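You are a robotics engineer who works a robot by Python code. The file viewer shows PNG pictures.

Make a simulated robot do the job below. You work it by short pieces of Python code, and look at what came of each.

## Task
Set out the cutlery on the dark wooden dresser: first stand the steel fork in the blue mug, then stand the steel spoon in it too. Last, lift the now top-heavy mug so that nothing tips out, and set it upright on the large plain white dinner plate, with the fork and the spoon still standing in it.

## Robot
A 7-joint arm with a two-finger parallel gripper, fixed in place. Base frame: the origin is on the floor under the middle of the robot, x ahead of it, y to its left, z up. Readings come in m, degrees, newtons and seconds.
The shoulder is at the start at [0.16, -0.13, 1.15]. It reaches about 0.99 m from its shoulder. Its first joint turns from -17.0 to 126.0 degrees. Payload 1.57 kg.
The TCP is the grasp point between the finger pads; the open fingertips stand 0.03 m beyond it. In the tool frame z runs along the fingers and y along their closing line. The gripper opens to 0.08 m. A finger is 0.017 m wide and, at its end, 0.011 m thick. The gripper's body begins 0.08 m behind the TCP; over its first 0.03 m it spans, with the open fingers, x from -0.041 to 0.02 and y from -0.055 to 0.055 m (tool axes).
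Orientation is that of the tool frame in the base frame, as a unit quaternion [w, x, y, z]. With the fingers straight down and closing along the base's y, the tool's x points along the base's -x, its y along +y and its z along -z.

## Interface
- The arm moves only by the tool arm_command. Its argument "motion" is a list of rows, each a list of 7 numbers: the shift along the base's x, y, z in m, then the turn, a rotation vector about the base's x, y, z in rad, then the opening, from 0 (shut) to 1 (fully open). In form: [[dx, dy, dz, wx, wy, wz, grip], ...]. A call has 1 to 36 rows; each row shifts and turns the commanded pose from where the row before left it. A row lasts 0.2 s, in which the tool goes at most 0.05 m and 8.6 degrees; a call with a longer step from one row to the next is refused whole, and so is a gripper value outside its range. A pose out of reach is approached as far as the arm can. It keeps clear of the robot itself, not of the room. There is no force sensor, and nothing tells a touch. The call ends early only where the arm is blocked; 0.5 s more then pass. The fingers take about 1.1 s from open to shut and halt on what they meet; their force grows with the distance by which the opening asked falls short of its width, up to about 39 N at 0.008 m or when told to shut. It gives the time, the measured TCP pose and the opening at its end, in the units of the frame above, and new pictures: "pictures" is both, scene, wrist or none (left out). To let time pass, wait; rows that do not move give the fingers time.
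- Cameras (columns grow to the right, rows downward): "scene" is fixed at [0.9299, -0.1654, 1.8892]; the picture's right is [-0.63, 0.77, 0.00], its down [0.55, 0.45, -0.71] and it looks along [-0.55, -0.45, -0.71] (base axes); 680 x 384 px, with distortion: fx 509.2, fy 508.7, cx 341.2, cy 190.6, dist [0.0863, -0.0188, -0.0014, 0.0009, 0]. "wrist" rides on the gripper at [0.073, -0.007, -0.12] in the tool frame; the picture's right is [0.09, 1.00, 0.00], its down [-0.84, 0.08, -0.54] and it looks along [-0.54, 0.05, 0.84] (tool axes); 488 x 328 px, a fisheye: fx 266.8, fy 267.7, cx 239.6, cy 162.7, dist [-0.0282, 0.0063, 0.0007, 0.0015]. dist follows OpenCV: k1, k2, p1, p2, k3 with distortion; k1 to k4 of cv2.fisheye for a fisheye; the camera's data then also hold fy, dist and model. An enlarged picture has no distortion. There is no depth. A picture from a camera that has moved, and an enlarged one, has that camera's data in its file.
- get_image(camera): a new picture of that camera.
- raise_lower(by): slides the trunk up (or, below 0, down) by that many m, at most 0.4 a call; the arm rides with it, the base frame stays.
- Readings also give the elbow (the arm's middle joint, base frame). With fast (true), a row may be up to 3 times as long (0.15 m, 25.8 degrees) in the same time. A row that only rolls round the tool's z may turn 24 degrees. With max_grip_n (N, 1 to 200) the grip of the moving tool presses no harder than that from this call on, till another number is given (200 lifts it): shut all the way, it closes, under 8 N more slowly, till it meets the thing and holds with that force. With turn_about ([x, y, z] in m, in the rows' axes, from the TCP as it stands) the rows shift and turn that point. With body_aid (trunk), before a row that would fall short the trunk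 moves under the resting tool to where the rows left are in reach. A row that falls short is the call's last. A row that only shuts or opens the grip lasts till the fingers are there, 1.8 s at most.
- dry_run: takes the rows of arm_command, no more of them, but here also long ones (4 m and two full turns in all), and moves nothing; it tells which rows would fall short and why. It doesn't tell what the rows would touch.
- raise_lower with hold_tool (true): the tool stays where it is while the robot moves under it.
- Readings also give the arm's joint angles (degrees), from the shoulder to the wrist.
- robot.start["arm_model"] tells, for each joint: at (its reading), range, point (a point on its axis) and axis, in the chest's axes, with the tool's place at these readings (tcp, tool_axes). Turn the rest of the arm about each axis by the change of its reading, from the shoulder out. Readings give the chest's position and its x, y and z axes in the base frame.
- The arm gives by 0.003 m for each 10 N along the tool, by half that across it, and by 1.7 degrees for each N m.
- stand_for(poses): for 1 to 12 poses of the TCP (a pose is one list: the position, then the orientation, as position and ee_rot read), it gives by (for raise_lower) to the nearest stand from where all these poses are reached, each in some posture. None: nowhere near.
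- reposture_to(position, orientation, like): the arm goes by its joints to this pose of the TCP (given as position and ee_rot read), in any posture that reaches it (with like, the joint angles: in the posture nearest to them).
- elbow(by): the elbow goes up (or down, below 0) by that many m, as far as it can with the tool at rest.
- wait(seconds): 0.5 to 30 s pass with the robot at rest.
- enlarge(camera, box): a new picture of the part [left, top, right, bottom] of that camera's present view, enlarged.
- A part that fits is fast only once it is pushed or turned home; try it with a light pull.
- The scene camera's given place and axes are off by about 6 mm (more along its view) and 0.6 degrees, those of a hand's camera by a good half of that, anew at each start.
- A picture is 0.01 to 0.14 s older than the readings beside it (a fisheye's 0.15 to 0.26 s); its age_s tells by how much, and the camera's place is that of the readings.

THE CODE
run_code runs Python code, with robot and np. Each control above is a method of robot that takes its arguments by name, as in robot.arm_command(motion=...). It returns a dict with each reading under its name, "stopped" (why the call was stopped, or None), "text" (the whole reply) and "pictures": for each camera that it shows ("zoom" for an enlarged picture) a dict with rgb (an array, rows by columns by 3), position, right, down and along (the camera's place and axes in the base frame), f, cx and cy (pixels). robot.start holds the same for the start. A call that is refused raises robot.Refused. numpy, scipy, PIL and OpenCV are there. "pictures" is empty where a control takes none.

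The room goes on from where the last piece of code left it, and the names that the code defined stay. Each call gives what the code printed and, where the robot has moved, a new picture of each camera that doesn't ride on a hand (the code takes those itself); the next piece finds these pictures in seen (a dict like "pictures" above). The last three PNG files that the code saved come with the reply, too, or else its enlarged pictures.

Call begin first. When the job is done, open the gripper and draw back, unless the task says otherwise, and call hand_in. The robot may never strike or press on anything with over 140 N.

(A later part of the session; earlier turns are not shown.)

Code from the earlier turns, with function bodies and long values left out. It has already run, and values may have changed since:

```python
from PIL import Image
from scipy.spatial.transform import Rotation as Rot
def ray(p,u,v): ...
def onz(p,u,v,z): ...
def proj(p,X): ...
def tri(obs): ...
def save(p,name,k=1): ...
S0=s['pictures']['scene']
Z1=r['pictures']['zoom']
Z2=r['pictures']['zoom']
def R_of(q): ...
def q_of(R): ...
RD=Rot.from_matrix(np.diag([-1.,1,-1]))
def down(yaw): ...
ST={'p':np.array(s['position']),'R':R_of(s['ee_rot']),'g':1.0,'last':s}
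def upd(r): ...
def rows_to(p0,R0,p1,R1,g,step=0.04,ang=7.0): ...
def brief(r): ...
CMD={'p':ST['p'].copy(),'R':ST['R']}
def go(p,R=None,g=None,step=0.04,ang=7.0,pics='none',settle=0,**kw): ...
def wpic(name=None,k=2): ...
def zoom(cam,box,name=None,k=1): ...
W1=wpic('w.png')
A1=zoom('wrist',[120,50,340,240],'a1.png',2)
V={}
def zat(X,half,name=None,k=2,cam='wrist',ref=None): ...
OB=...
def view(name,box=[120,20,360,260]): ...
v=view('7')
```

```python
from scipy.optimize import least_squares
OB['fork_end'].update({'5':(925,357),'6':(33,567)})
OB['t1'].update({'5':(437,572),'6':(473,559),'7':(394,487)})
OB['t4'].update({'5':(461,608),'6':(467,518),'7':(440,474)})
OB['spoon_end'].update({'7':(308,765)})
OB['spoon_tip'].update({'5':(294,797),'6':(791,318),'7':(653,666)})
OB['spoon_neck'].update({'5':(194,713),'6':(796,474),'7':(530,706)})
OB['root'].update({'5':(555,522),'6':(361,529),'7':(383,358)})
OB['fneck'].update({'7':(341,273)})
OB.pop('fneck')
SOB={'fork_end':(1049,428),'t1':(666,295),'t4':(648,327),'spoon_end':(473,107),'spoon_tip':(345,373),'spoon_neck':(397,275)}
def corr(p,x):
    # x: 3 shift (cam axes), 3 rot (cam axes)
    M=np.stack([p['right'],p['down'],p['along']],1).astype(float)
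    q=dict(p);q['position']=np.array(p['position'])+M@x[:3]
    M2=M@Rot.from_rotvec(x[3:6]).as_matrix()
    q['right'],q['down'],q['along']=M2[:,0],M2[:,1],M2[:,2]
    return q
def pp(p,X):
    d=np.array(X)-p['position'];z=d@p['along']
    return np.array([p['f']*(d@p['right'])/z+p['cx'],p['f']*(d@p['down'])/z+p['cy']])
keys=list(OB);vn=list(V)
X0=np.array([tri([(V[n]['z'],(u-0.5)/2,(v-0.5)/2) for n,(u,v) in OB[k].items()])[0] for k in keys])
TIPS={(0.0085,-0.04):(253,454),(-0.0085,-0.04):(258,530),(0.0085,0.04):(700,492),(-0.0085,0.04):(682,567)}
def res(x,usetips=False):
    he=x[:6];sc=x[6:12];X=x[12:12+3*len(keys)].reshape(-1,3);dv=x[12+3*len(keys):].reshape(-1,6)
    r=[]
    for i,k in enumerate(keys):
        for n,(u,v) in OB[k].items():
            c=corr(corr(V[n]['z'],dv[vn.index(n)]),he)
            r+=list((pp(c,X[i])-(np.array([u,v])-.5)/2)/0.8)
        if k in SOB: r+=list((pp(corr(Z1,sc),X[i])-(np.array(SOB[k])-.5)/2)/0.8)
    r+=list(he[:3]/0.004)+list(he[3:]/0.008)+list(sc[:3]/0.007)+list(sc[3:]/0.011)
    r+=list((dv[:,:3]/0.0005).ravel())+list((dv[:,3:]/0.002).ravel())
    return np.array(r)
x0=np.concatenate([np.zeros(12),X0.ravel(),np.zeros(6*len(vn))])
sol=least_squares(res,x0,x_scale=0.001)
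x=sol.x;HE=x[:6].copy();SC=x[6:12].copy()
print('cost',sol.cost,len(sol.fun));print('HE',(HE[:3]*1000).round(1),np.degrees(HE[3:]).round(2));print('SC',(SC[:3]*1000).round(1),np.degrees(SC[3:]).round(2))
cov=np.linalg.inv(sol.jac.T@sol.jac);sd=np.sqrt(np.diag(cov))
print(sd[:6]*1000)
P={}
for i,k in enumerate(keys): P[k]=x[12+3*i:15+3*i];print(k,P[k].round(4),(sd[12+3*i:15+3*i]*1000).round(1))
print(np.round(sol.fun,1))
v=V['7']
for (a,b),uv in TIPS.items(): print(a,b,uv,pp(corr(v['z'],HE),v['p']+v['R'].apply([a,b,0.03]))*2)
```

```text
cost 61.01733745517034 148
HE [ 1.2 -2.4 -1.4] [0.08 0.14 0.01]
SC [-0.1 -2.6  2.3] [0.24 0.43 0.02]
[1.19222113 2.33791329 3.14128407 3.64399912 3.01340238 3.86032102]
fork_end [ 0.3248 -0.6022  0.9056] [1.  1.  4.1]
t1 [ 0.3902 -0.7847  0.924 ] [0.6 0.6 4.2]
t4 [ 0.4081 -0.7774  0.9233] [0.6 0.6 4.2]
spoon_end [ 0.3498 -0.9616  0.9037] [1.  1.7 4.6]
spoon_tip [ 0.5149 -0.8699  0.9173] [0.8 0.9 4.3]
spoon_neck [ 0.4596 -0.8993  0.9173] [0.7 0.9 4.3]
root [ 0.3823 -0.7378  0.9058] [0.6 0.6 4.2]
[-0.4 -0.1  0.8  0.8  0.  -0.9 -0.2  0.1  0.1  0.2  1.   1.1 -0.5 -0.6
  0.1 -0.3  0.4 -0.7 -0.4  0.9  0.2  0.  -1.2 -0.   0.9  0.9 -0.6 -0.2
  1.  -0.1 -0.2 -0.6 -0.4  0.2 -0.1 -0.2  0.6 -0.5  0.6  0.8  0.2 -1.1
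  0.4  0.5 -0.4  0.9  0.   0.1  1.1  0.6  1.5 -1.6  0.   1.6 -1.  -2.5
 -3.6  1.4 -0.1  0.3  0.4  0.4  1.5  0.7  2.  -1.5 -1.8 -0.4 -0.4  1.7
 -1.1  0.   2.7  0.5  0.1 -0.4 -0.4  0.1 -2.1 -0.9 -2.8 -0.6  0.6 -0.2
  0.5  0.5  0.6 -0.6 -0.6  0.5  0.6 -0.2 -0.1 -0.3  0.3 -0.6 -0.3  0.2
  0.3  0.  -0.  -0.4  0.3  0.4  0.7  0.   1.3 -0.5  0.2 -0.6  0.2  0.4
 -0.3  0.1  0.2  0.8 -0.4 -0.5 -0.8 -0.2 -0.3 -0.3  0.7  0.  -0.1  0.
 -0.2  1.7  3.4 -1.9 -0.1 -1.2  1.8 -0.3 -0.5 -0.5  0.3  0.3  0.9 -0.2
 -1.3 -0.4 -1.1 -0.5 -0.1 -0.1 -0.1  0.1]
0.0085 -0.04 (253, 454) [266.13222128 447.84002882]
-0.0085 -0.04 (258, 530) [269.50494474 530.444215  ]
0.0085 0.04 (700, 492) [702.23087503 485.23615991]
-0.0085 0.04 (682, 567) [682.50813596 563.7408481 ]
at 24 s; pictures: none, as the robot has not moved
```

```python
def C(p): return corr(p,HE)
def h(uv): return (np.array(uv,float)-.5)/2
def fitcirc(obs,x0):
    def f(x):
        return [np.linalg.norm(onz(p,*uv,x[2])[:2]-x[:2])-x[3] for p,uv in obs]
    so=least_squares(f,x0,x_scale=0.001);return so.x,so.fun
rim={'3':[(459,450),(606,574),(753,425),(605,304),(500,535),(500,350),(715,340)],'1':[(570,680),(756,670),(664,602),(664,746)],'6':[(234,40),(410,246),(576,55),(290,190),(520,195)],'7':[(801,485),(900,573),(970,340),(850,385),(835,547)]}
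obs=[(C(V[n]['z']),h(uv)) for n,l in rim.items() for uv in l]
xm,f=fitcirc(obs,[0.56,-0.73,1.0,0.04]);print(xm.round(4),(f*1000).round(1))
bot={'3':[(580,438),(495,390),(675,350),(640,418),(520,418)],'6':[(318,40),(425,172),(533,50),(350,135),(500,135)]}
obs=[(C(V[n]['z']),h(uv)) for n,l in bot.items() for uv in l]
xb,f=fitcirc(obs,[0.56,-0.73,0.91,0.035]);print(xb.round(4),(f*1000).round(1))
from PIL import ImageDraw
def circ(c,z,r,n=60):
    t=np.linspace(0,2*np.pi,n);return np.stack([c[0]+r*np.cos(t),c[1]+r*np.sin(t),z+0*t],1)
def over(p,curves,name,k=2,cor=True):
    im=Image.fromarray(p['rgb']);im=im.resize((im.width*k,im.height*k),Image.LANCZOS);d=ImageDraw.Draw(im)
    q=C(p) if cor is True else (corr(p,cor) if cor is not None else p)
    for cv in curves:
        for u,v in proj(q,cv)*k+(k-1)/2: d.ellipse([u-1.2,v-1.2,u+1.2,v+1.2],fill=(255,0,0))
    im.save(name)
over(V['3']['z'],[circ(xm,xm[2],xm[3]),circ(xm,0.902,xm[3])],'o3.png')
over(Z1,[circ(xm,xm[2],xm[3]),circ(xm,0.902,xm[3])],'o4.png',cor=SC)
go([0.33,-0.66,1.08],down(-65),g=0.15,settle=6)
v=view('8');save(v['z'],'v8.png',2);print(ST['last']['width'])
```

```text
[ 0.558  -0.724   1.0007  0.0389] [-0.2 -1.1  1.2  1.1 -2.   1.   1.7  5.1 -3.7 -1.9  2.7 -0.2 -1.   1.3
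 -0.7 -1.  -0.1 -0.4 -0.3  0.6 -2.2]
[ 0.5597 -0.7236  0.9094  0.0339] [-0.3  0.1 -0.5  0.8 -0.6 -0.3  0.4  0.5  0.5 -0.5]
t 26.4 p [0.3309, -0.66, 1.0789] q [-0.002, 0.536, 0.844, 0.001] w 0.0117 J [57.6, 32.3, -20.6, 93.4, 12.8, 56.9, -17.5] elb [0.277, -0.3456, 1.4687] stopped None
  err mm [ 0.9  0.  -1.1] deg [0.22 0.13 0.16]
  settled err mm [ 0.9 -0.1 -1.1] [0.18 0.29 0.07]
0.0117
at 27 s; pictures: scene, o3.png, o4.png, v8.png
```

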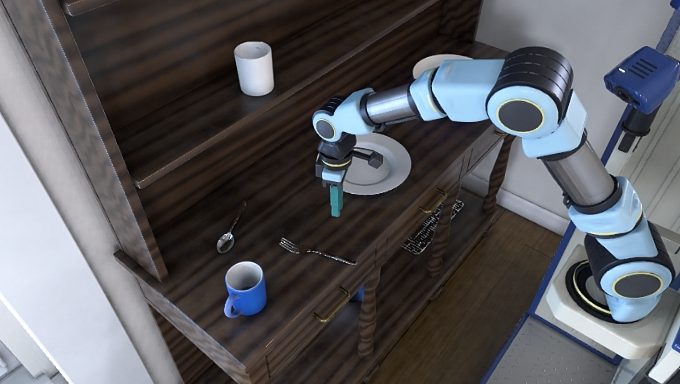

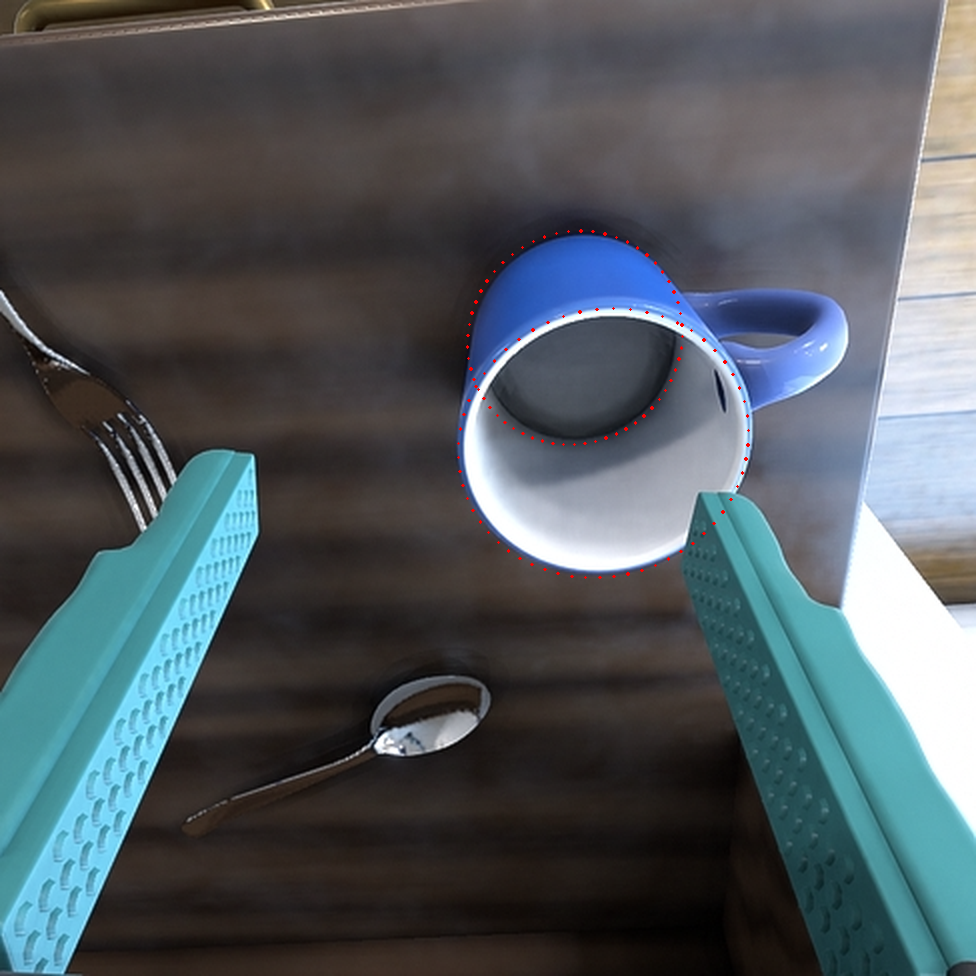

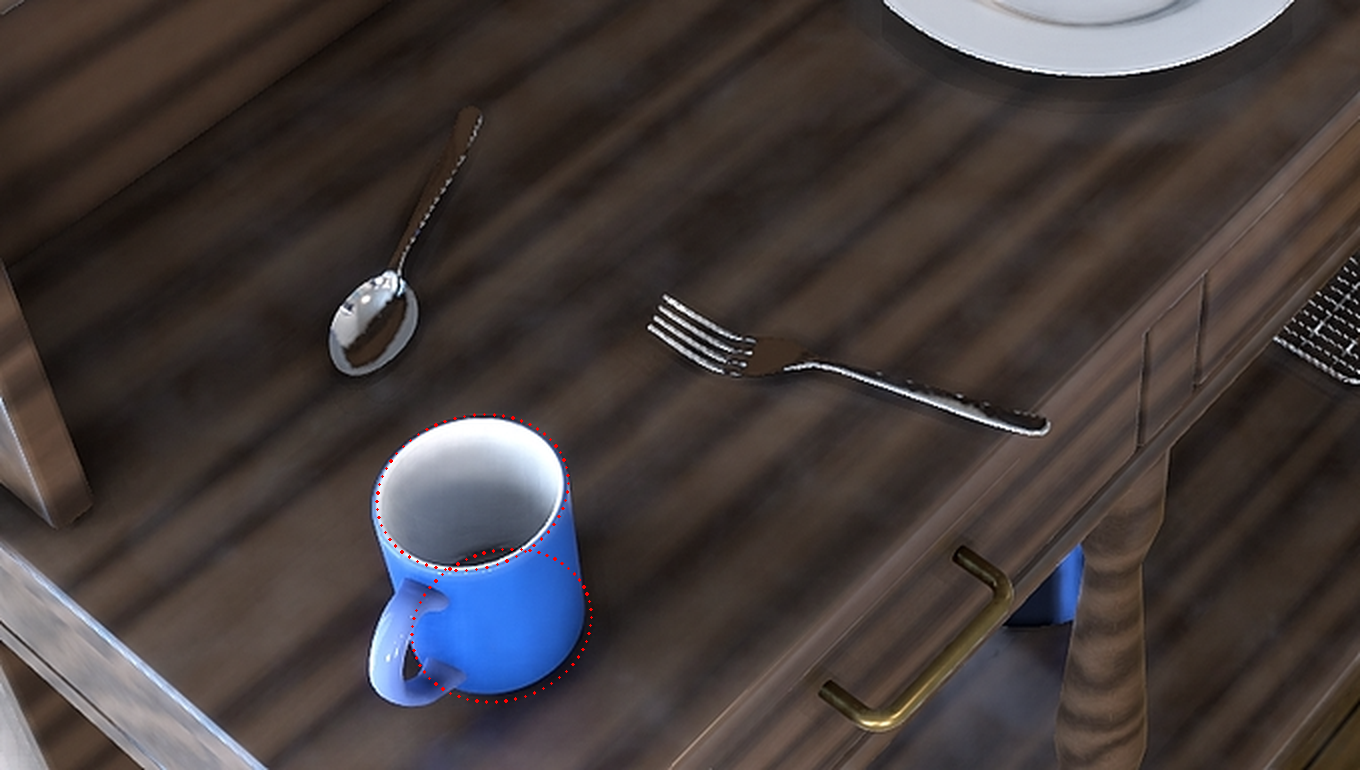

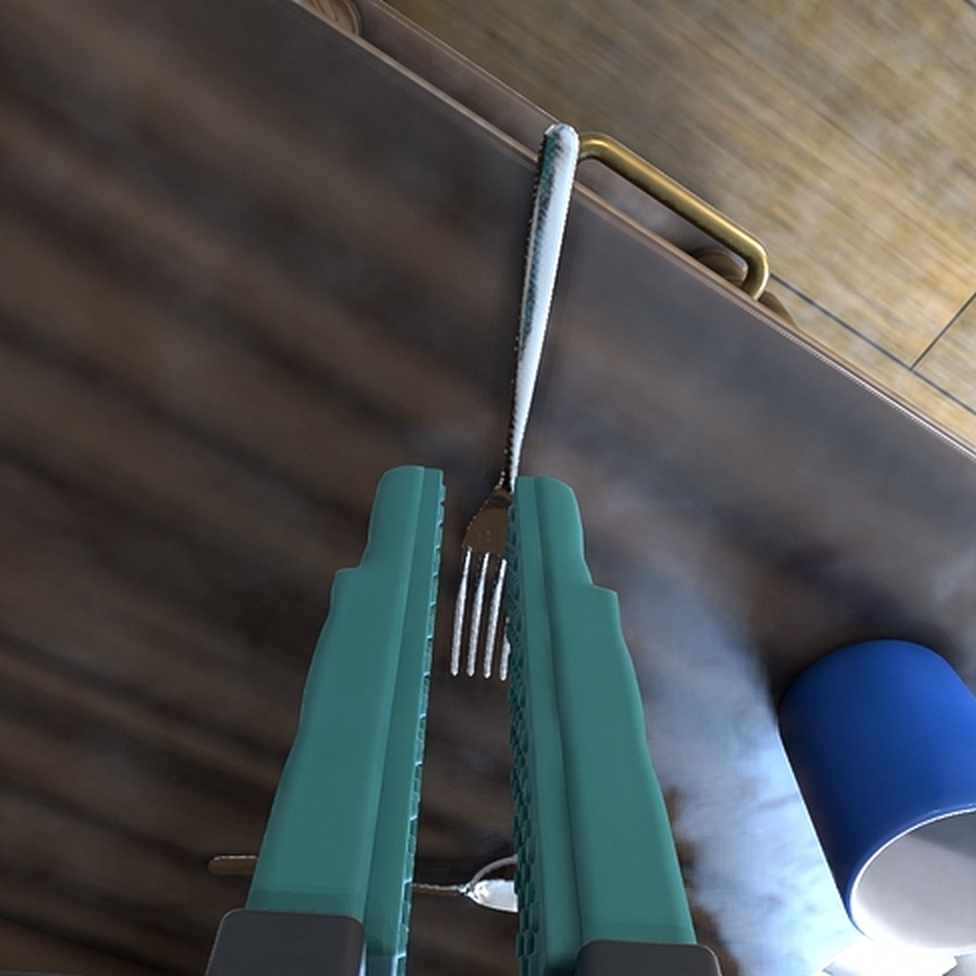

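```python
v=V['8'];c=C(v['z']);f=c['f']*2
dep=f*0.0681/373.3;print('f',f,'depth',dep)
for uv in [(442,470),(517,477),(253,454),(700,492)]:
    o,d=ray(c,*h(uv));X=o+d*dep/(d@c['along']);print(v['R'].inv().apply(X-v['p']).round(4))
SCc=corr(S0,SC)
print('table corners',[onz(SCc,u,v_,0.902).round(3) for u,v_ in [(550,66),(248,371),(114,254),(165,280),(170,276)]])
for z in (1.18,1.2,1.22,1.24): print(z,[onz(SCc,u,v_,z).round(3) for u,v_ in [(137,182),(139,188),(437,2)]])
SZ=zoom('scene',[60,120,240,300],'sz.png',2)
print('plate',[onz(corr(Z2,SC),u,v_,0.92).round(3) for u,v_ in [(153,203),(518,203),(335,84),(335,325)]])
```

```text
f 887.6 depth 0.16192220733994103
[ 0.0095 -0.0083  0.0263]
[0.0097 0.0054 0.0256]
[ 0.0087 -0.0428  0.028 ]
[0.0106 0.0389 0.024 ]
table corners [array([-0.805, -0.611,  0.902]), array([ 0.673, -0.609,  0.902]), array([ 0.669, -1.074,  0.902]), array([ 0.641, -0.918,  0.902]), array([ 0.627, -0.919,  0.902])]
1.18 [array([ 0.61 , -0.941,  1.18 ]), array([ 0.618, -0.924,  1.18 ]), array([-0.452, -0.905,  1.18 ])]
1.2 [array([ 0.619, -0.919,  1.2  ]), array([ 0.627, -0.902,  1.2  ]), array([-0.413, -0.884,  1.2  ])]
1.22 [array([ 0.628, -0.897,  1.22 ]), array([ 0.635, -0.881,  1.22 ]), array([-0.374, -0.863,  1.22 ])]
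1.24 [array([ 0.637, -0.876,  1.24 ]), array([ 0.644, -0.86 ,  1.24 ]), array([-0.335, -0.842,  1.24 ])]
plate [array([ 0.127, -0.903,  0.92 ]), array([-0.044, -0.694,  0.92 ]), array([-0.071, -0.884,  0.92 ]), array([ 0.143, -0.722,  0.92 ])]
at 27 s; pictures: sz.png
```

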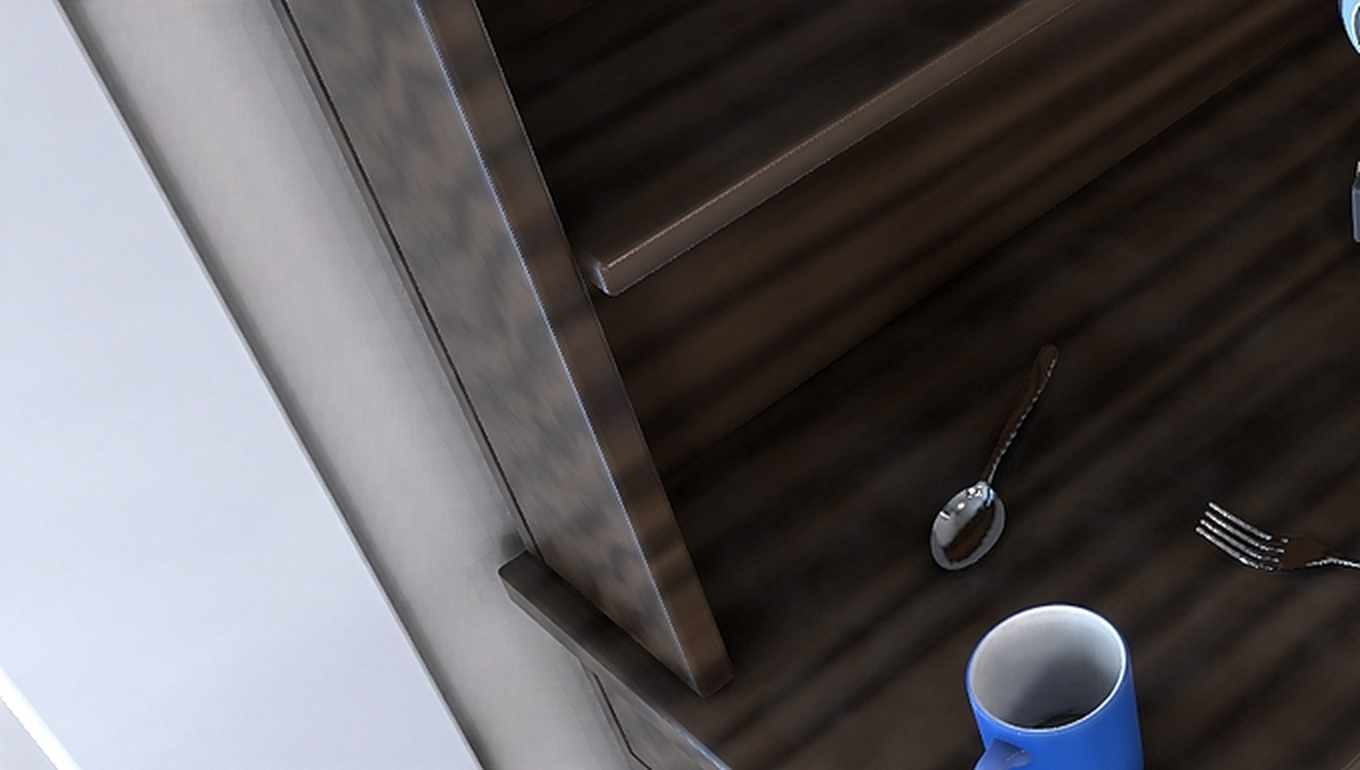

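```python
OB['fork_end']['8']=(561,124);OB['t1']['8']=(455,675);OB['t4']['8']=(504,679);OB['spoon_end']['8']=(208,865);OB['spoon_neck']['8']=(468,889)
vn=list(V)
def tipres(he):
    v=V['8'];c=corr(v['z'],he);out=[]
    pts=[]
    for uv in [(442,470),(517,477),(253,454),(700,492)]:
        o,d=ray(c,*h(uv));X=o+d*dep/(d@c['along']);pts.append(v['R'].inv().apply(X-v['p']))
    m=np.mean(pts,0)
    return list((m-np.array([0.0082,0,0.0292]))/np.array([0.001,0.0007,0.0012]))+[(pts[3][2]-pts[2][2])/0.003]
def res2(x): return np.concatenate([res(x),tipres(x[:6])])
x0=np.concatenate([np.zeros(12),X0.ravel(),np.zeros(6*len(vn))])
sol=least_squares(res2,x0,x_scale=0.001,loss='soft_l1')
x=sol.x;HE=x[:6].copy();SC=x[6:12].copy()
print('cost',sol.cost,len(sol.fun),sol.fun[-4:]);print('HE',(HE[:3]*1000).round(1),np.degrees(HE[3:]).round(2));print('SC',(SC[:3]*1000).round(1),np.degrees(SC[3:]).round(2))
for i,k in enumerate(keys): P[k]=x[12+3*i:15+3*i];print(k,P[k].round(4))
obs=[(C(V[n]['z']),h(uv)) for n,l in rim.items() for uv in l]
xm,f=fitcirc(obs,[0.56,-0.73,1.0,0.04]);print(xm.round(4))
obs=[(C(V[n]['z']),h(uv)) for n,l in bot.items() for uv in l]
xb,f=fitcirc(obs,[0.56,-0.73,0.91,0.035]);print(xb.round(4))
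print('handle',onz(C(V['3']['z']),*h((848,335)),0.96))
tm=(P['t1']+P['t4'])/2
a=tm-P['fork_end'];a[2]=0;print(np.linalg.norm(a));a/=np.linalg.norm(a);yawF=np.degrees(np.arctan2(a[1],a[0]));print(yawF)
def tilt(yaw,phi): return Rot.from_euler('z',yaw,degrees=True)*Rot.from_euler('y',-phi,degrees=True)*RD
print(tilt(yawF,35).as_matrix().round(3))
TZ=0.900
gp=P['fork_end']+0.055*a
pF=gp-0.011*a;pF[2]=TZ+0.031
print(pF)
print(robot.dry_run(motion=rows_to(CMD['p'],CMD['R'],pF+[0,0,.05],tilt(yawF,35),0.4)+[[0,0,-.05,0,0,0,.4]])['text'])
```

```text
cost 43.61170044887225 168 [ 0.73585561 -0.40096721 -0.22254794 -1.18695187]
HE [ 3.6 -2.7  1.6] [ 0.31 -0.27  0.1 ]
SC [-1.2 -0.7  2.8] [0.18 0.5  0.12]
fork_end [ 0.3252 -0.6017  0.9016]
t1 [ 0.3905 -0.7847  0.92  ]
t4 [ 0.4085 -0.7774  0.9193]
spoon_end [ 0.3492 -0.9617  0.8998]
spoon_tip [ 0.5149 -0.8711  0.9123]
spoon_neck [ 0.4597 -0.8992  0.9135]
root [ 0.3825 -0.7377  0.9021]
[ 0.5583 -0.725   0.9965  0.0389]
[ 0.56   -0.7242  0.9049  0.0342]
handle [ 0.6338711  -0.70909844  0.96      ]
0.19409051794349047
-67.50273036833285
[[-0.313  0.924  0.219]
 [ 0.757  0.383 -0.53 ]
 [-0.574  0.    -0.819]]
[ 0.34205944 -0.64238621  0.931     ]
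every row is in reach
at 27 s; pictures: scene
```

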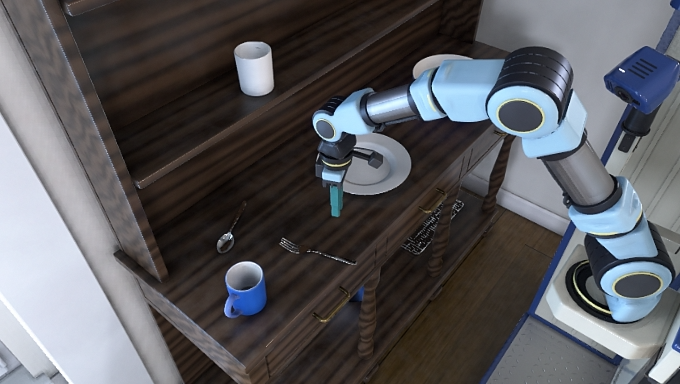

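```python
RF=tilt(yawF,35)
go(pF+[0,0,.06],RF,g=0.4)
go(pF+[0,0,.018],RF,step=0.015)
v=view('9',[180,90,300,210]);
over(v['z'],[np.linspace(P['fork_end'],tm,12)],'v9.png')
zat(gp,45,'sz.png',2,cam='scene',ref=corr(S0,SC));
```

```text
t 28.8 p [0.3413, -0.6445, 0.9914] q [0.249, 0.529, 0.793, -0.171] w 0.0321 J [86.4, 30.1, 17.9, 126.1, 29.5, -11.7, -37.2] elb [0.1889, -0.3616, 1.4809] stopped None
  err mm [-0.8 -2.1  0.4] deg [-0.32  0.35 -0.05]
t 29.9 p [0.3397, -0.6427, 0.9491] q [0.247, 0.529, 0.794, -0.17] w 0.0321 J [88.7, 36.4, 20.6, 126.3, 25.6, -18.0, -35.4] elb [0.1796, -0.3973, 1.4516] stopped None
  err mm [-2.4 -0.3  0.1] deg [-0.09  0.5   0.  ]
  settled err mm [-2.4 -0.2  0.3] [-0.09  0.5   0.  ]
at 30 s; pictures: scene, v9.png, sz.png
```

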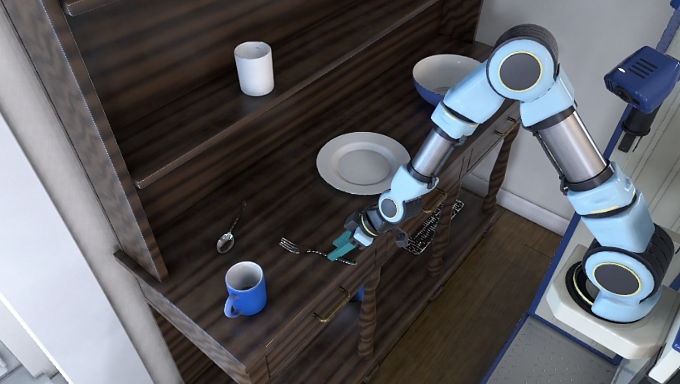

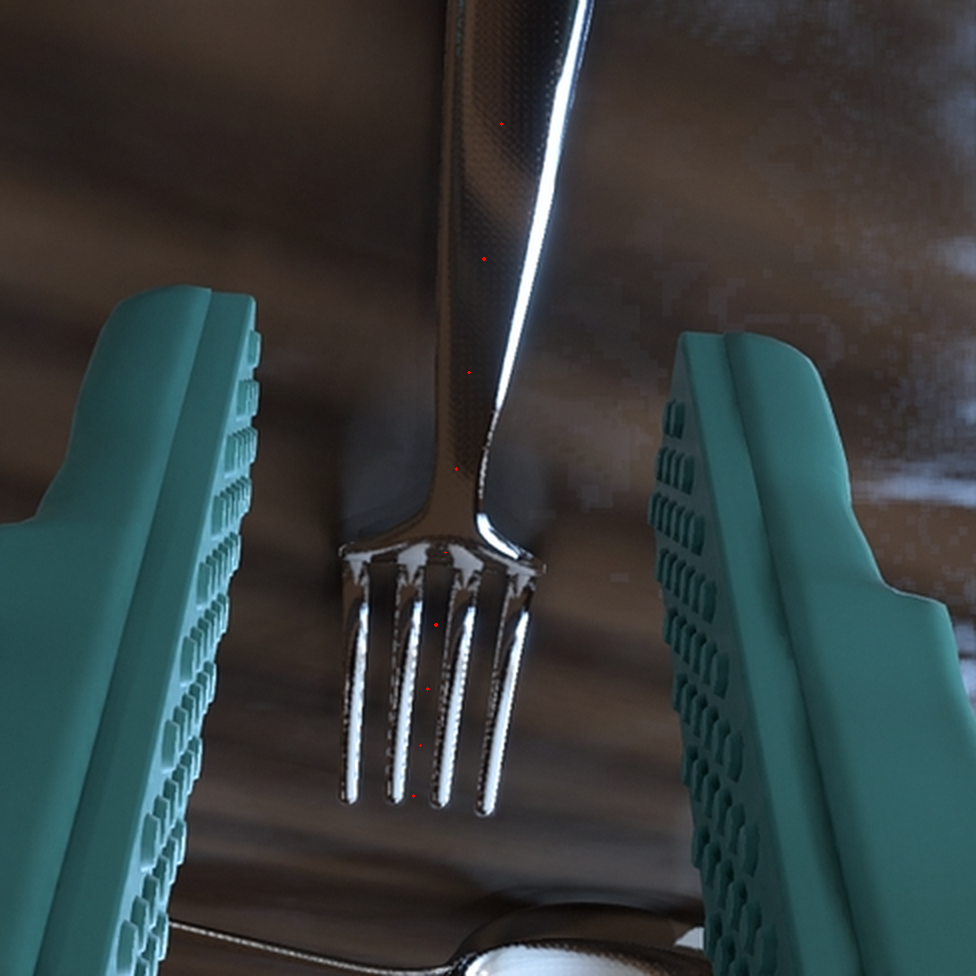

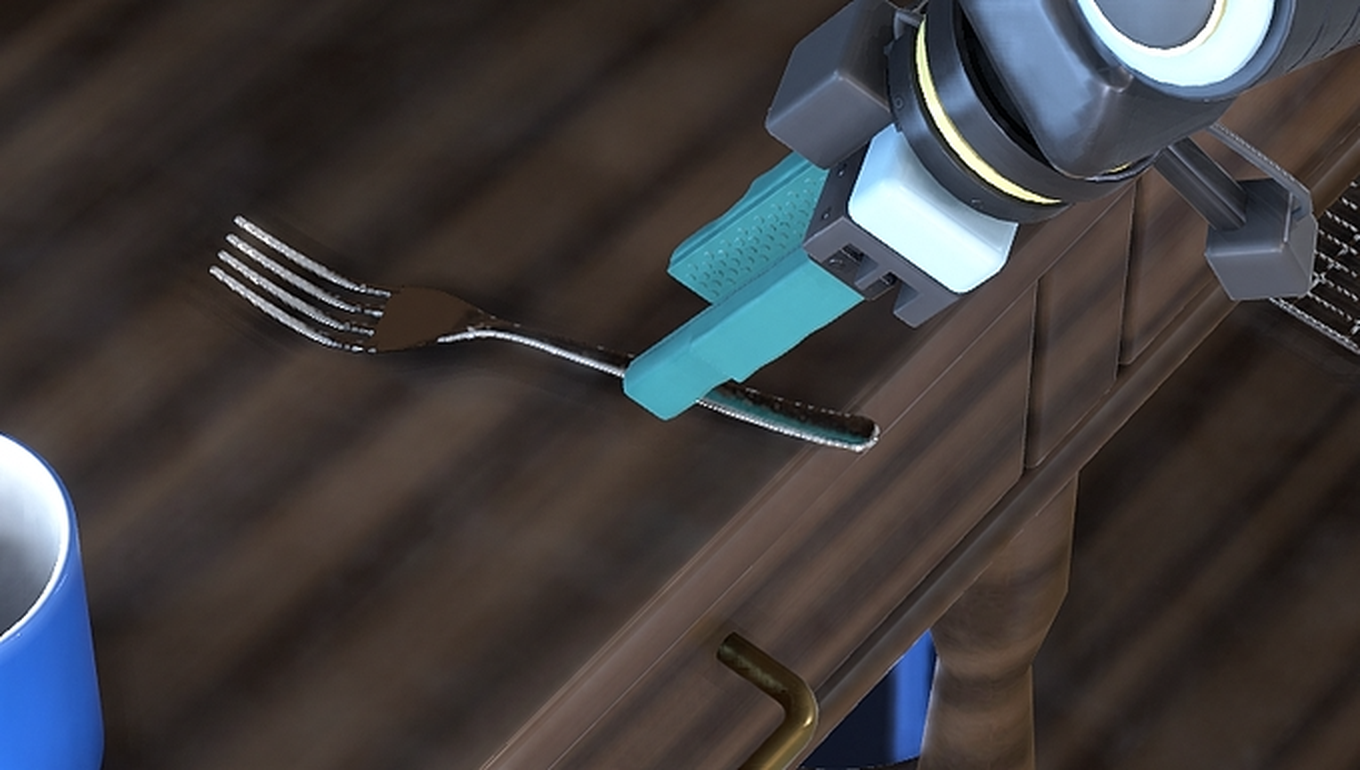

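```python
n=np.array([-a[1],a[0],0])  # lateral (toward +x)
c=corr(Z1,SC)
for uv,hw in [((1030,433),.006),((990,424),.0065),((940,407),.006),((900,393),.005),((860,377),.004),((820,366),.003),((735,375),.011),((648,327),.0097)]:
    o,d=ray(c,*h(uv));t=(hw-(o-P['fork_end'])@n)/(d@n);X=o+t*d;print(uv,round((X-P['fork_end'])@a,4),X[2].round(4))
off=np.array([0.0015,0.0003,0])
go(pF+off+[0,0,.006],RF,step=0.006,settle=2)
go(pF+off+[0,0,-.001],RF,step=0.003,settle=2)
v=view('10',[180,90,300,210]);
over(v['z'],[np.linspace(P['fork_end'],tm,12)],'v9.png')
zat(gp,25,'sz.png',2,cam='scene',ref=corr(S0,SC));
```

```text
(1030, 433) 0.0075 0.9027
(990, 424) 0.0267 0.9029
(940, 407) 0.0512 0.906
(900, 393) 0.0711 0.9079
(860, 377) 0.091 0.9115
(820, 366) 0.1112 0.9112
(735, 375) 0.1515 0.8994
(648, 327) 0.1945 0.9186
t 31.5 p [0.3408, -0.6424, 0.9376] q [0.248, 0.528, 0.794, -0.17] w 0.0321 J [88.7, 38.2, 20.9, 126.3, 24.9, -19.7, -35.0] elb [0.1816, -0.4093, 1.4433] stopped None
  err mm [-2.8 -0.3  0.6] deg [-0.18  0.43  0.11]
t 32.6 p [0.3422, -0.6424, 0.9315] q [0.247, 0.529, 0.794, -0.17] w 0.0321 J [88.7, 39.3, 21.0, 126.0, 24.5, -20.4, -34.9] elb [0.1821, -0.4132, 1.4376] stopped None
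  err mm [-1.4 -0.3  1.5] deg [-0.09  0.5   0.  ]
  settled err mm [-1.4 -0.4  1.7] [-0.09  0.5   0.  ]
at 33 s; pictures: scene, v9.png, sz.png
```

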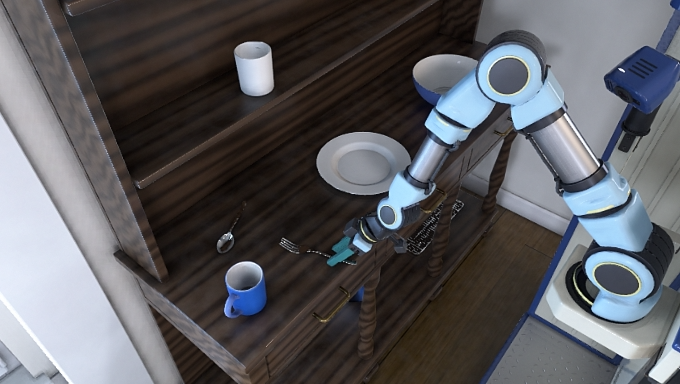

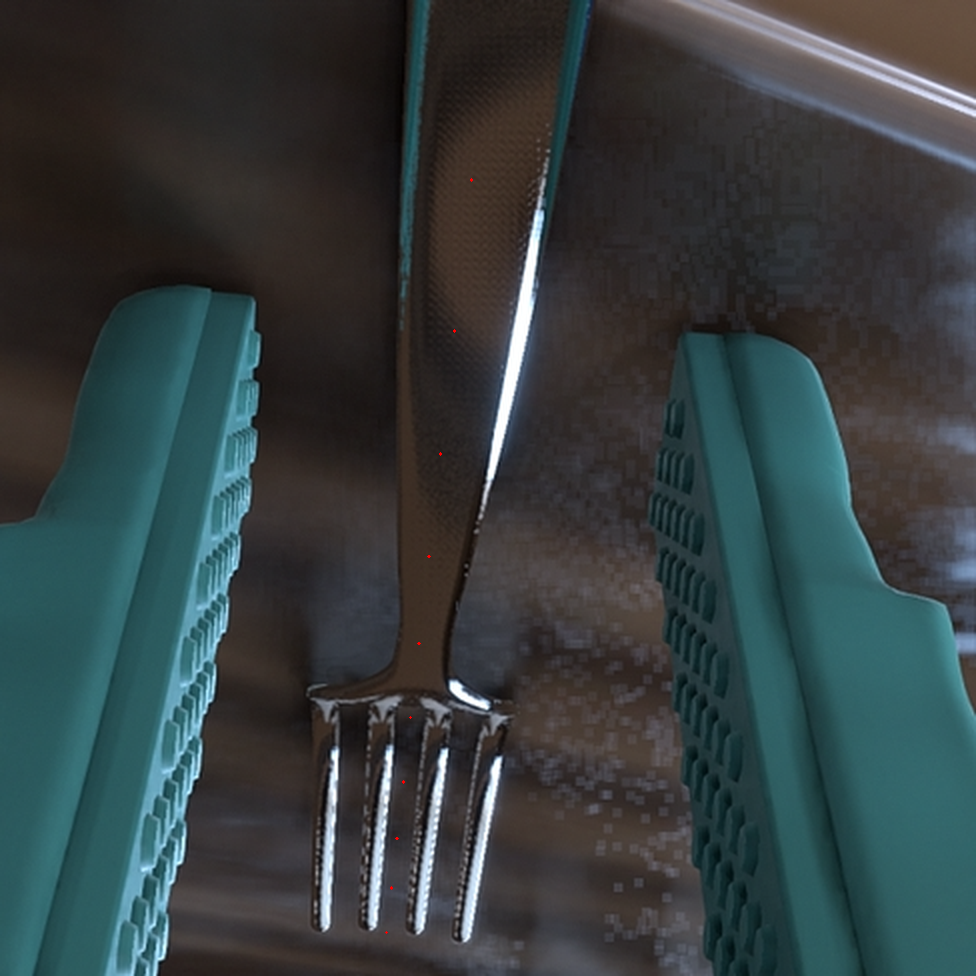

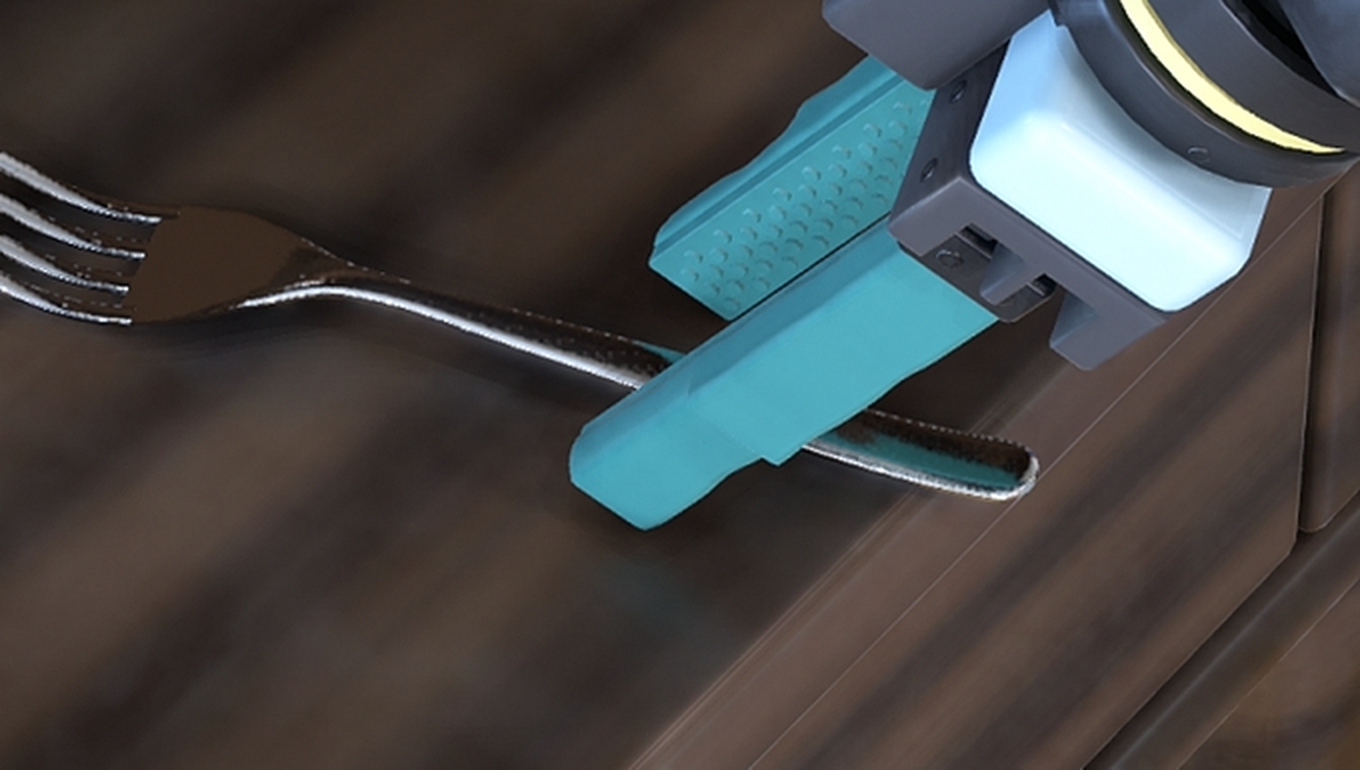

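```python
go(pF+off+[0,0,-.003],RF,step=0.003,settle=3)
go(pF+off+[0,0,-.0045],RF,step=0.003,settle=3)
v=view('10',[180,90,300,210]);
over(v['z'],[np.linspace(P['fork_end'],tm,12)],'v9.png')
zat(gp,25,'sz.png',2,cam='scene',ref=corr(S0,SC));
```

```text
t 34.1 p [0.3422, -0.6426, 0.9289] q [0.249, 0.528, 0.794, -0.17] w 0.0321 J [89.0, 39.6, 21.2, 126.1, 24.1, -20.8, -34.7] elb [0.1772, -0.4138, 1.4379] stopped None
  err mm [-1.4 -0.5  0.9] deg [-0.24  0.34  0.13]
t 35.0 p [0.3421, -0.6425, 0.9289] q [0.252, 0.528, 0.793, -0.17] w 0.032 J [89.3, 39.7, 21.5, 126.2, 23.7, -21.2, -34.4] elb [0.1797, -0.4136, 1.4358] stopped None
  err mm [-1.5 -0.4  2.4] deg [-0.44  0.04  0.13]
  settled err mm [-1.5 -0.4  2.3] [-0.44  0.04  0.13]
at 36 s; pictures: scene, v9.png, sz.png
```

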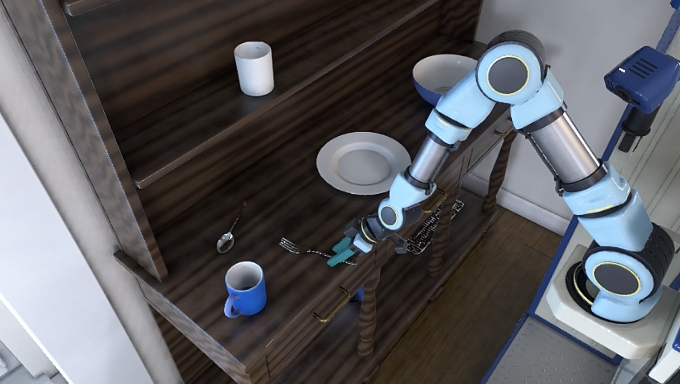

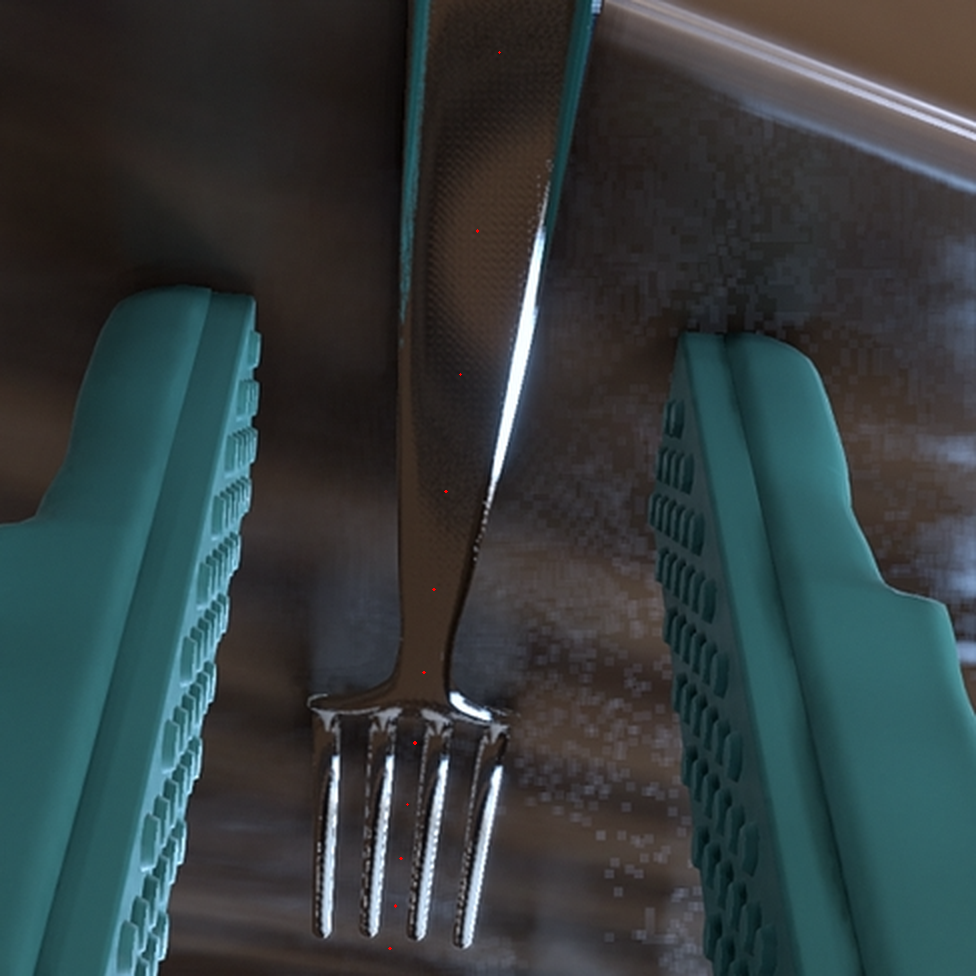

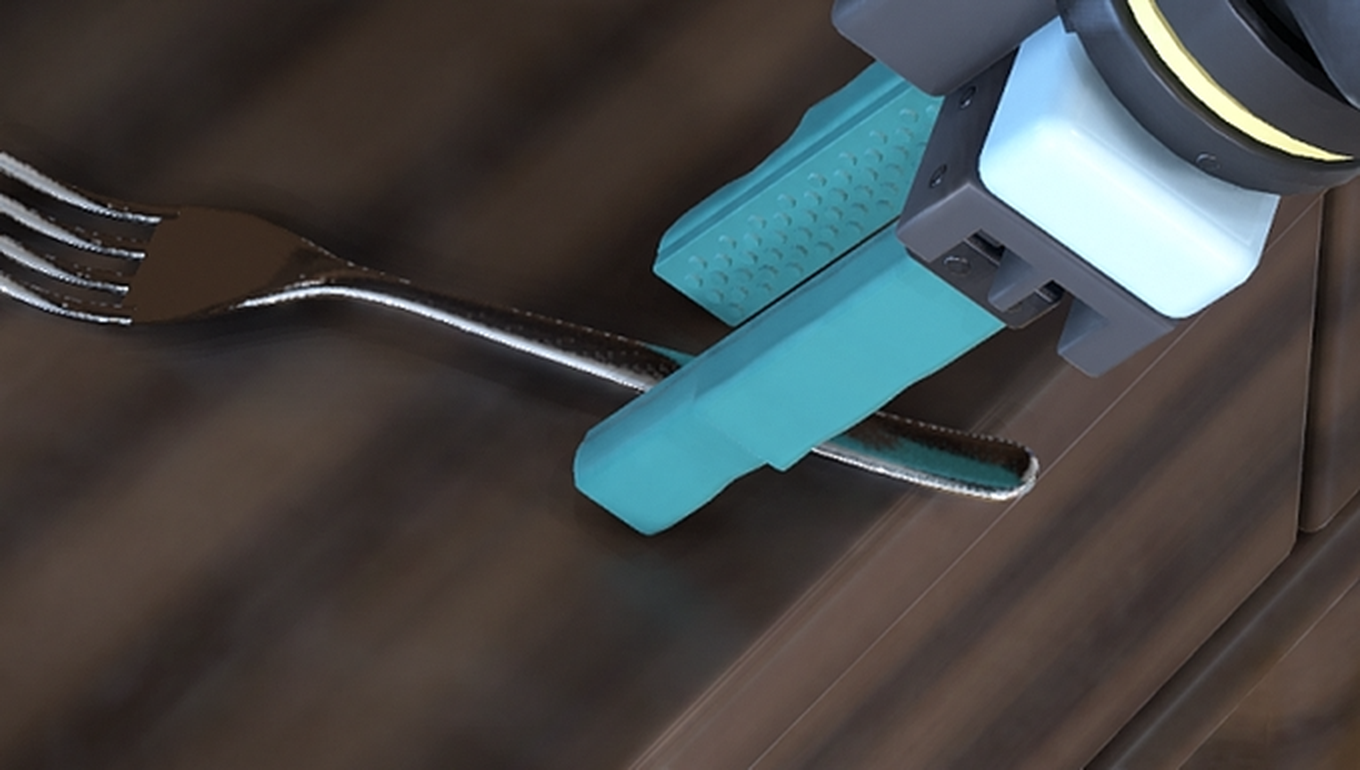

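```python
TZ=0.8995
go(pF+off+[0,0,-.0015],RF,step=0.003,settle=2)
def grip(g,n=None,rows=1):
    kw={} if n is None else dict(max_grip_n=n)
    r=robot.arm_command(motion=[[0,0,0,0,0,0,float(g)]]*rows,**kw);upd(r);ST['g']=g;brief(r);return r
grip(0.22);grip(0.0,25,3)
GF=dict(p=ST['p'].copy(),R=ST['R'])
go(CMD['p']+[0,0,0.03],step=0.008,settle=2)
v=view('11',[180,90,300,210]);save(v['z'],'v9.png',2)
zat(gp+[0,-.02,.02],45,'sz.png',2,cam='scene',ref=corr(S0,SC));
```

```text
t 36.5 p [0.3423, -0.6429, 0.929] q [0.248, 0.528, 0.795, -0.169] w 0.0321 J [88.8, 39.5, 21.0, 126.0, 24.3, -20.6, -34.7] elb [0.1789, -0.4129, 1.4383] stopped None
  err mm [-1.3 -0.8 -0.5] deg [-0.07  0.39  0.2 ]
t 37.1 p [0.3419, -0.6426, 0.9294] q [0.248, 0.528, 0.794, -0.169] w 0.0179 J [88.8, 39.4, 21.0, 126.1, 24.3, -20.5, -34.7] elb [0.1794, -0.4136, 1.4397] stopped None
t 38.5 p [0.3441, -0.6435, 0.9301] q [0.247, 0.529, 0.794, -0.17] w 0.0088 J [88.5, 39.3, 20.7, 125.9, 24.5, -20.2, -34.8] elb [0.1839, -0.4116, 1.4373] stopped None
t 39.8 p [0.3425, -0.6417, 0.9602] q [0.247, 0.529, 0.794, -0.17] w 0.0088 J [87.2, 34.6, 19.2, 126.3, 26.5, -16.1, -35.1] elb [0.1845, -0.3883, 1.4582] stopped None
  err mm [-1.1  0.4  0.7] deg [-0.09  0.5   0.  ]
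  settled err mm [-1.1  0.4  0.6] [-0.09  0.5   0.  ]
at 40 s; pictures: scene, v9.png, sz.png
```

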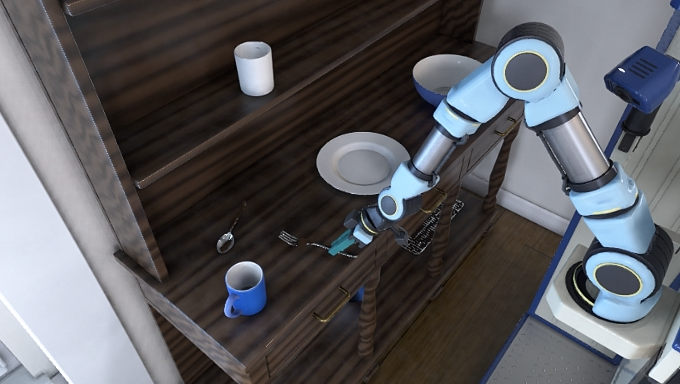

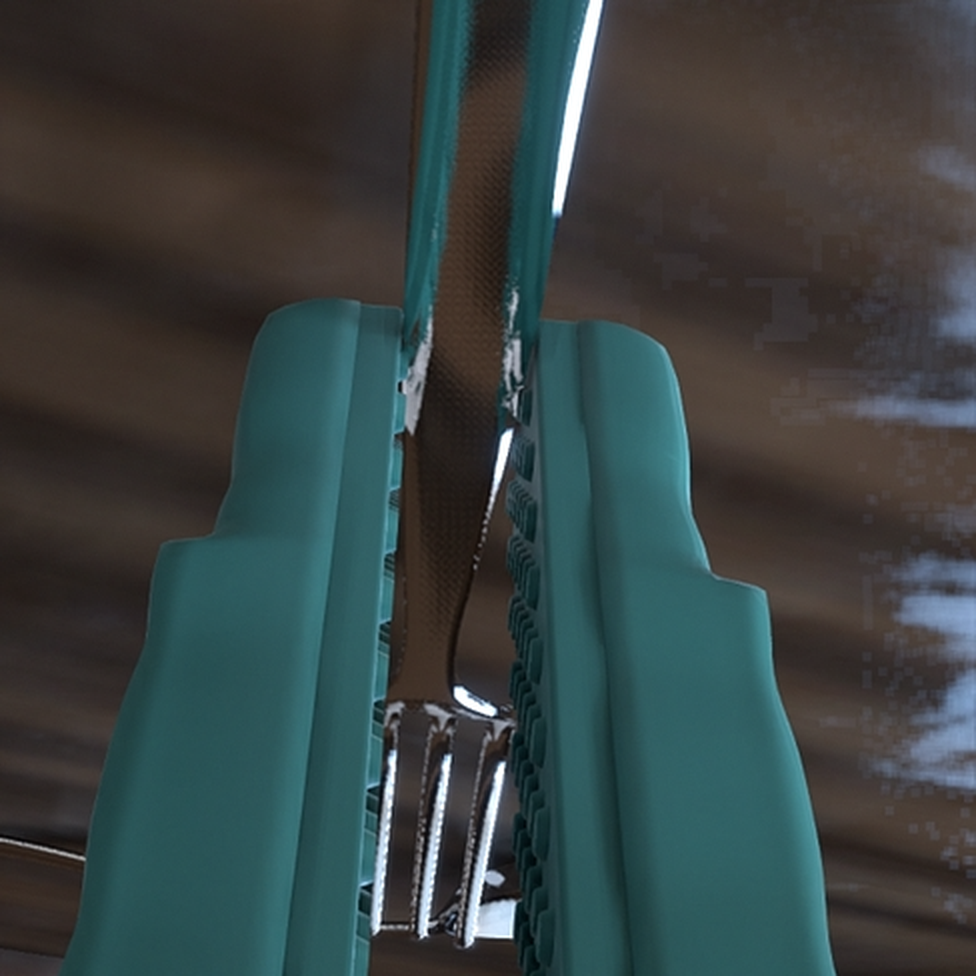

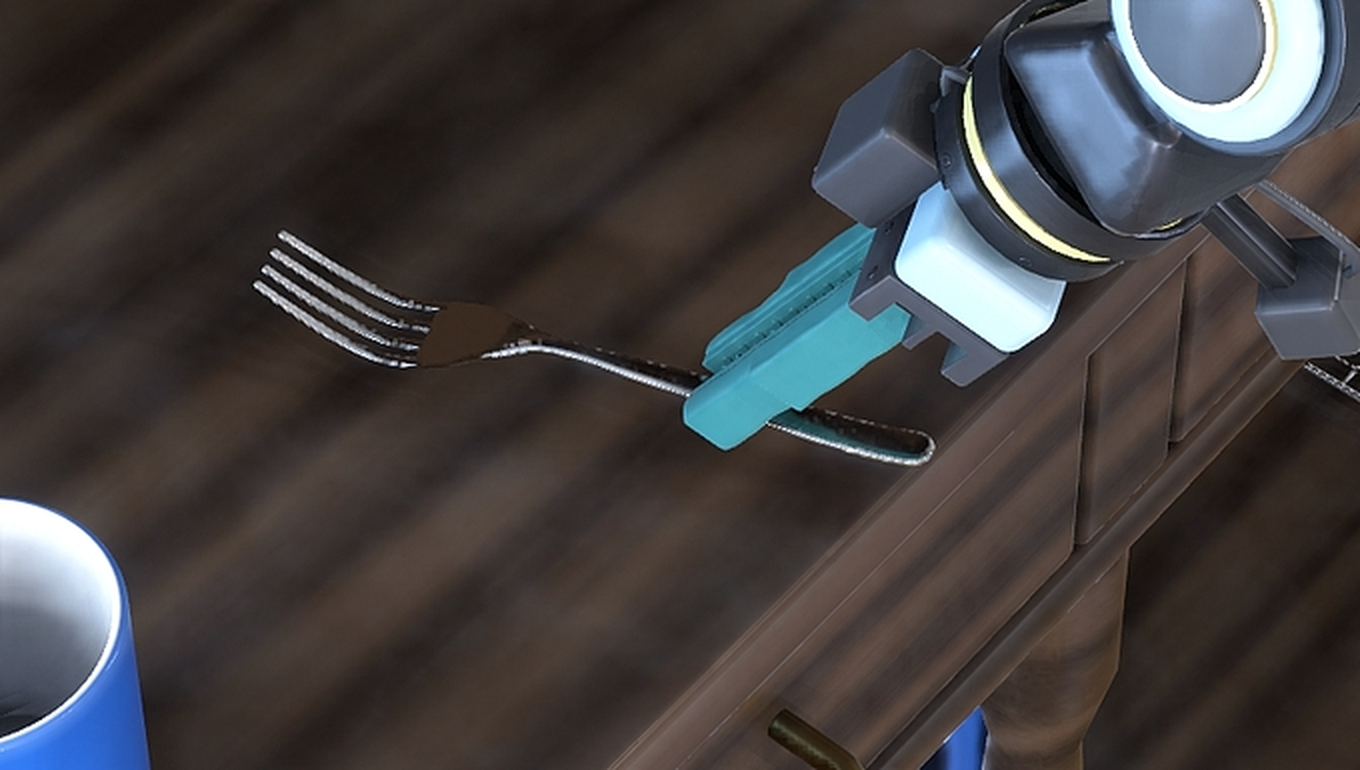

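```python
prof=[(0,0.003),(0.027,0.003),(0.051,0.0065),(0.071,0.0085),(0.091,0.012),(0.111,0.012),(0.14,0.003),(0.152,0.001),(0.175,0.009),(0.194,0.0205)]
Fw=np.array([[*(P['fork_end']+s_*a)[:2],TZ+z_] for s_,z_ in prof])
Ft=GF['R'].inv().apply(Fw-GF['p']);Ft[:,1]=0
print(Ft.round(4))
MC=np.array([0.5590,-0.7245]);MTOP=0.998;MFL=0.906
def pose_tip(tipw,R,tipt): return np.array(tipw)-R.apply(tipt)
def Rins(head,pitch,phi0=35): return tilt(head,phi0-pitch)
R1=Rins(-180,75)
p_hi=pose_tip([MC[0]-0.018,MC[1],1.03],R1,Ft[-1]);p_lo=pose_tip([MC[0]-0.018,MC[1],MFL+0.004],R1,Ft[-1])
R2=Rins(-180,60);p_fin=pose_tip([MC[0]-0.029,MC[1],MFL+0.003],R2,Ft[-1])
print(p_hi,p_lo,p_fin)
print((p_fin+R2.apply(Ft)-[*MC,0]).round(4))
way=[([0.35,-0.62,1.10],RF),([0.38,-0.62,1.20],tilt(-90,-5)),([0.44,-0.66,1.21],tilt(-180,-30)),(p_hi,R1),(p_lo,R1),(p_fin,R2)]
def dry(way):
    rows=[];p,R=CMD['p'],CMD['R']
    for p1,R1_ in way:
        rows.append([*map(float,np.array(p1)-p),*map(float,(R1_*R.inv()).as_rotvec()),float(ST['g'])]);p,R=np.array(p1),R1_
    print(robot.dry_run(motion=rows)['text'])
dry(way)
```

```text
[[ 0.0534  0.     -0.0036]
 [ 0.0312  0.      0.0119]
 [ 0.0095  0.      0.0227]
 [-0.008   0.      0.0325]
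 [-0.0264  0.      0.0411]
 [-0.0428  0.      0.0526]
 [-0.0615  0.      0.0765]
 [-0.0702  0.      0.085 ]
 [-0.0936  0.      0.0916]
 [-0.1158  0.      0.0931]]
[ 0.5698651  -0.7245      1.17570308] [ 0.5698651  -0.7245      1.05570308] [ 0.59559228 -0.7245      1.04226753]
[[ 0.0835  0.      1.068 ]
 [ 0.0699  0.      1.0447]
 [ 0.0548  0.      1.0257]
 [ 0.0431  0.      1.0094]
 [ 0.03    0.      0.9938]
 [ 0.02    0.      0.9765]
 [ 0.0132  0.      0.9469]
 [ 0.0089  0.      0.9356]
 [-0.0095  0.      0.9197]
 [-0.029   0.      0.909 ]]
every row is in reach
at 40 s; pictures: scene
```

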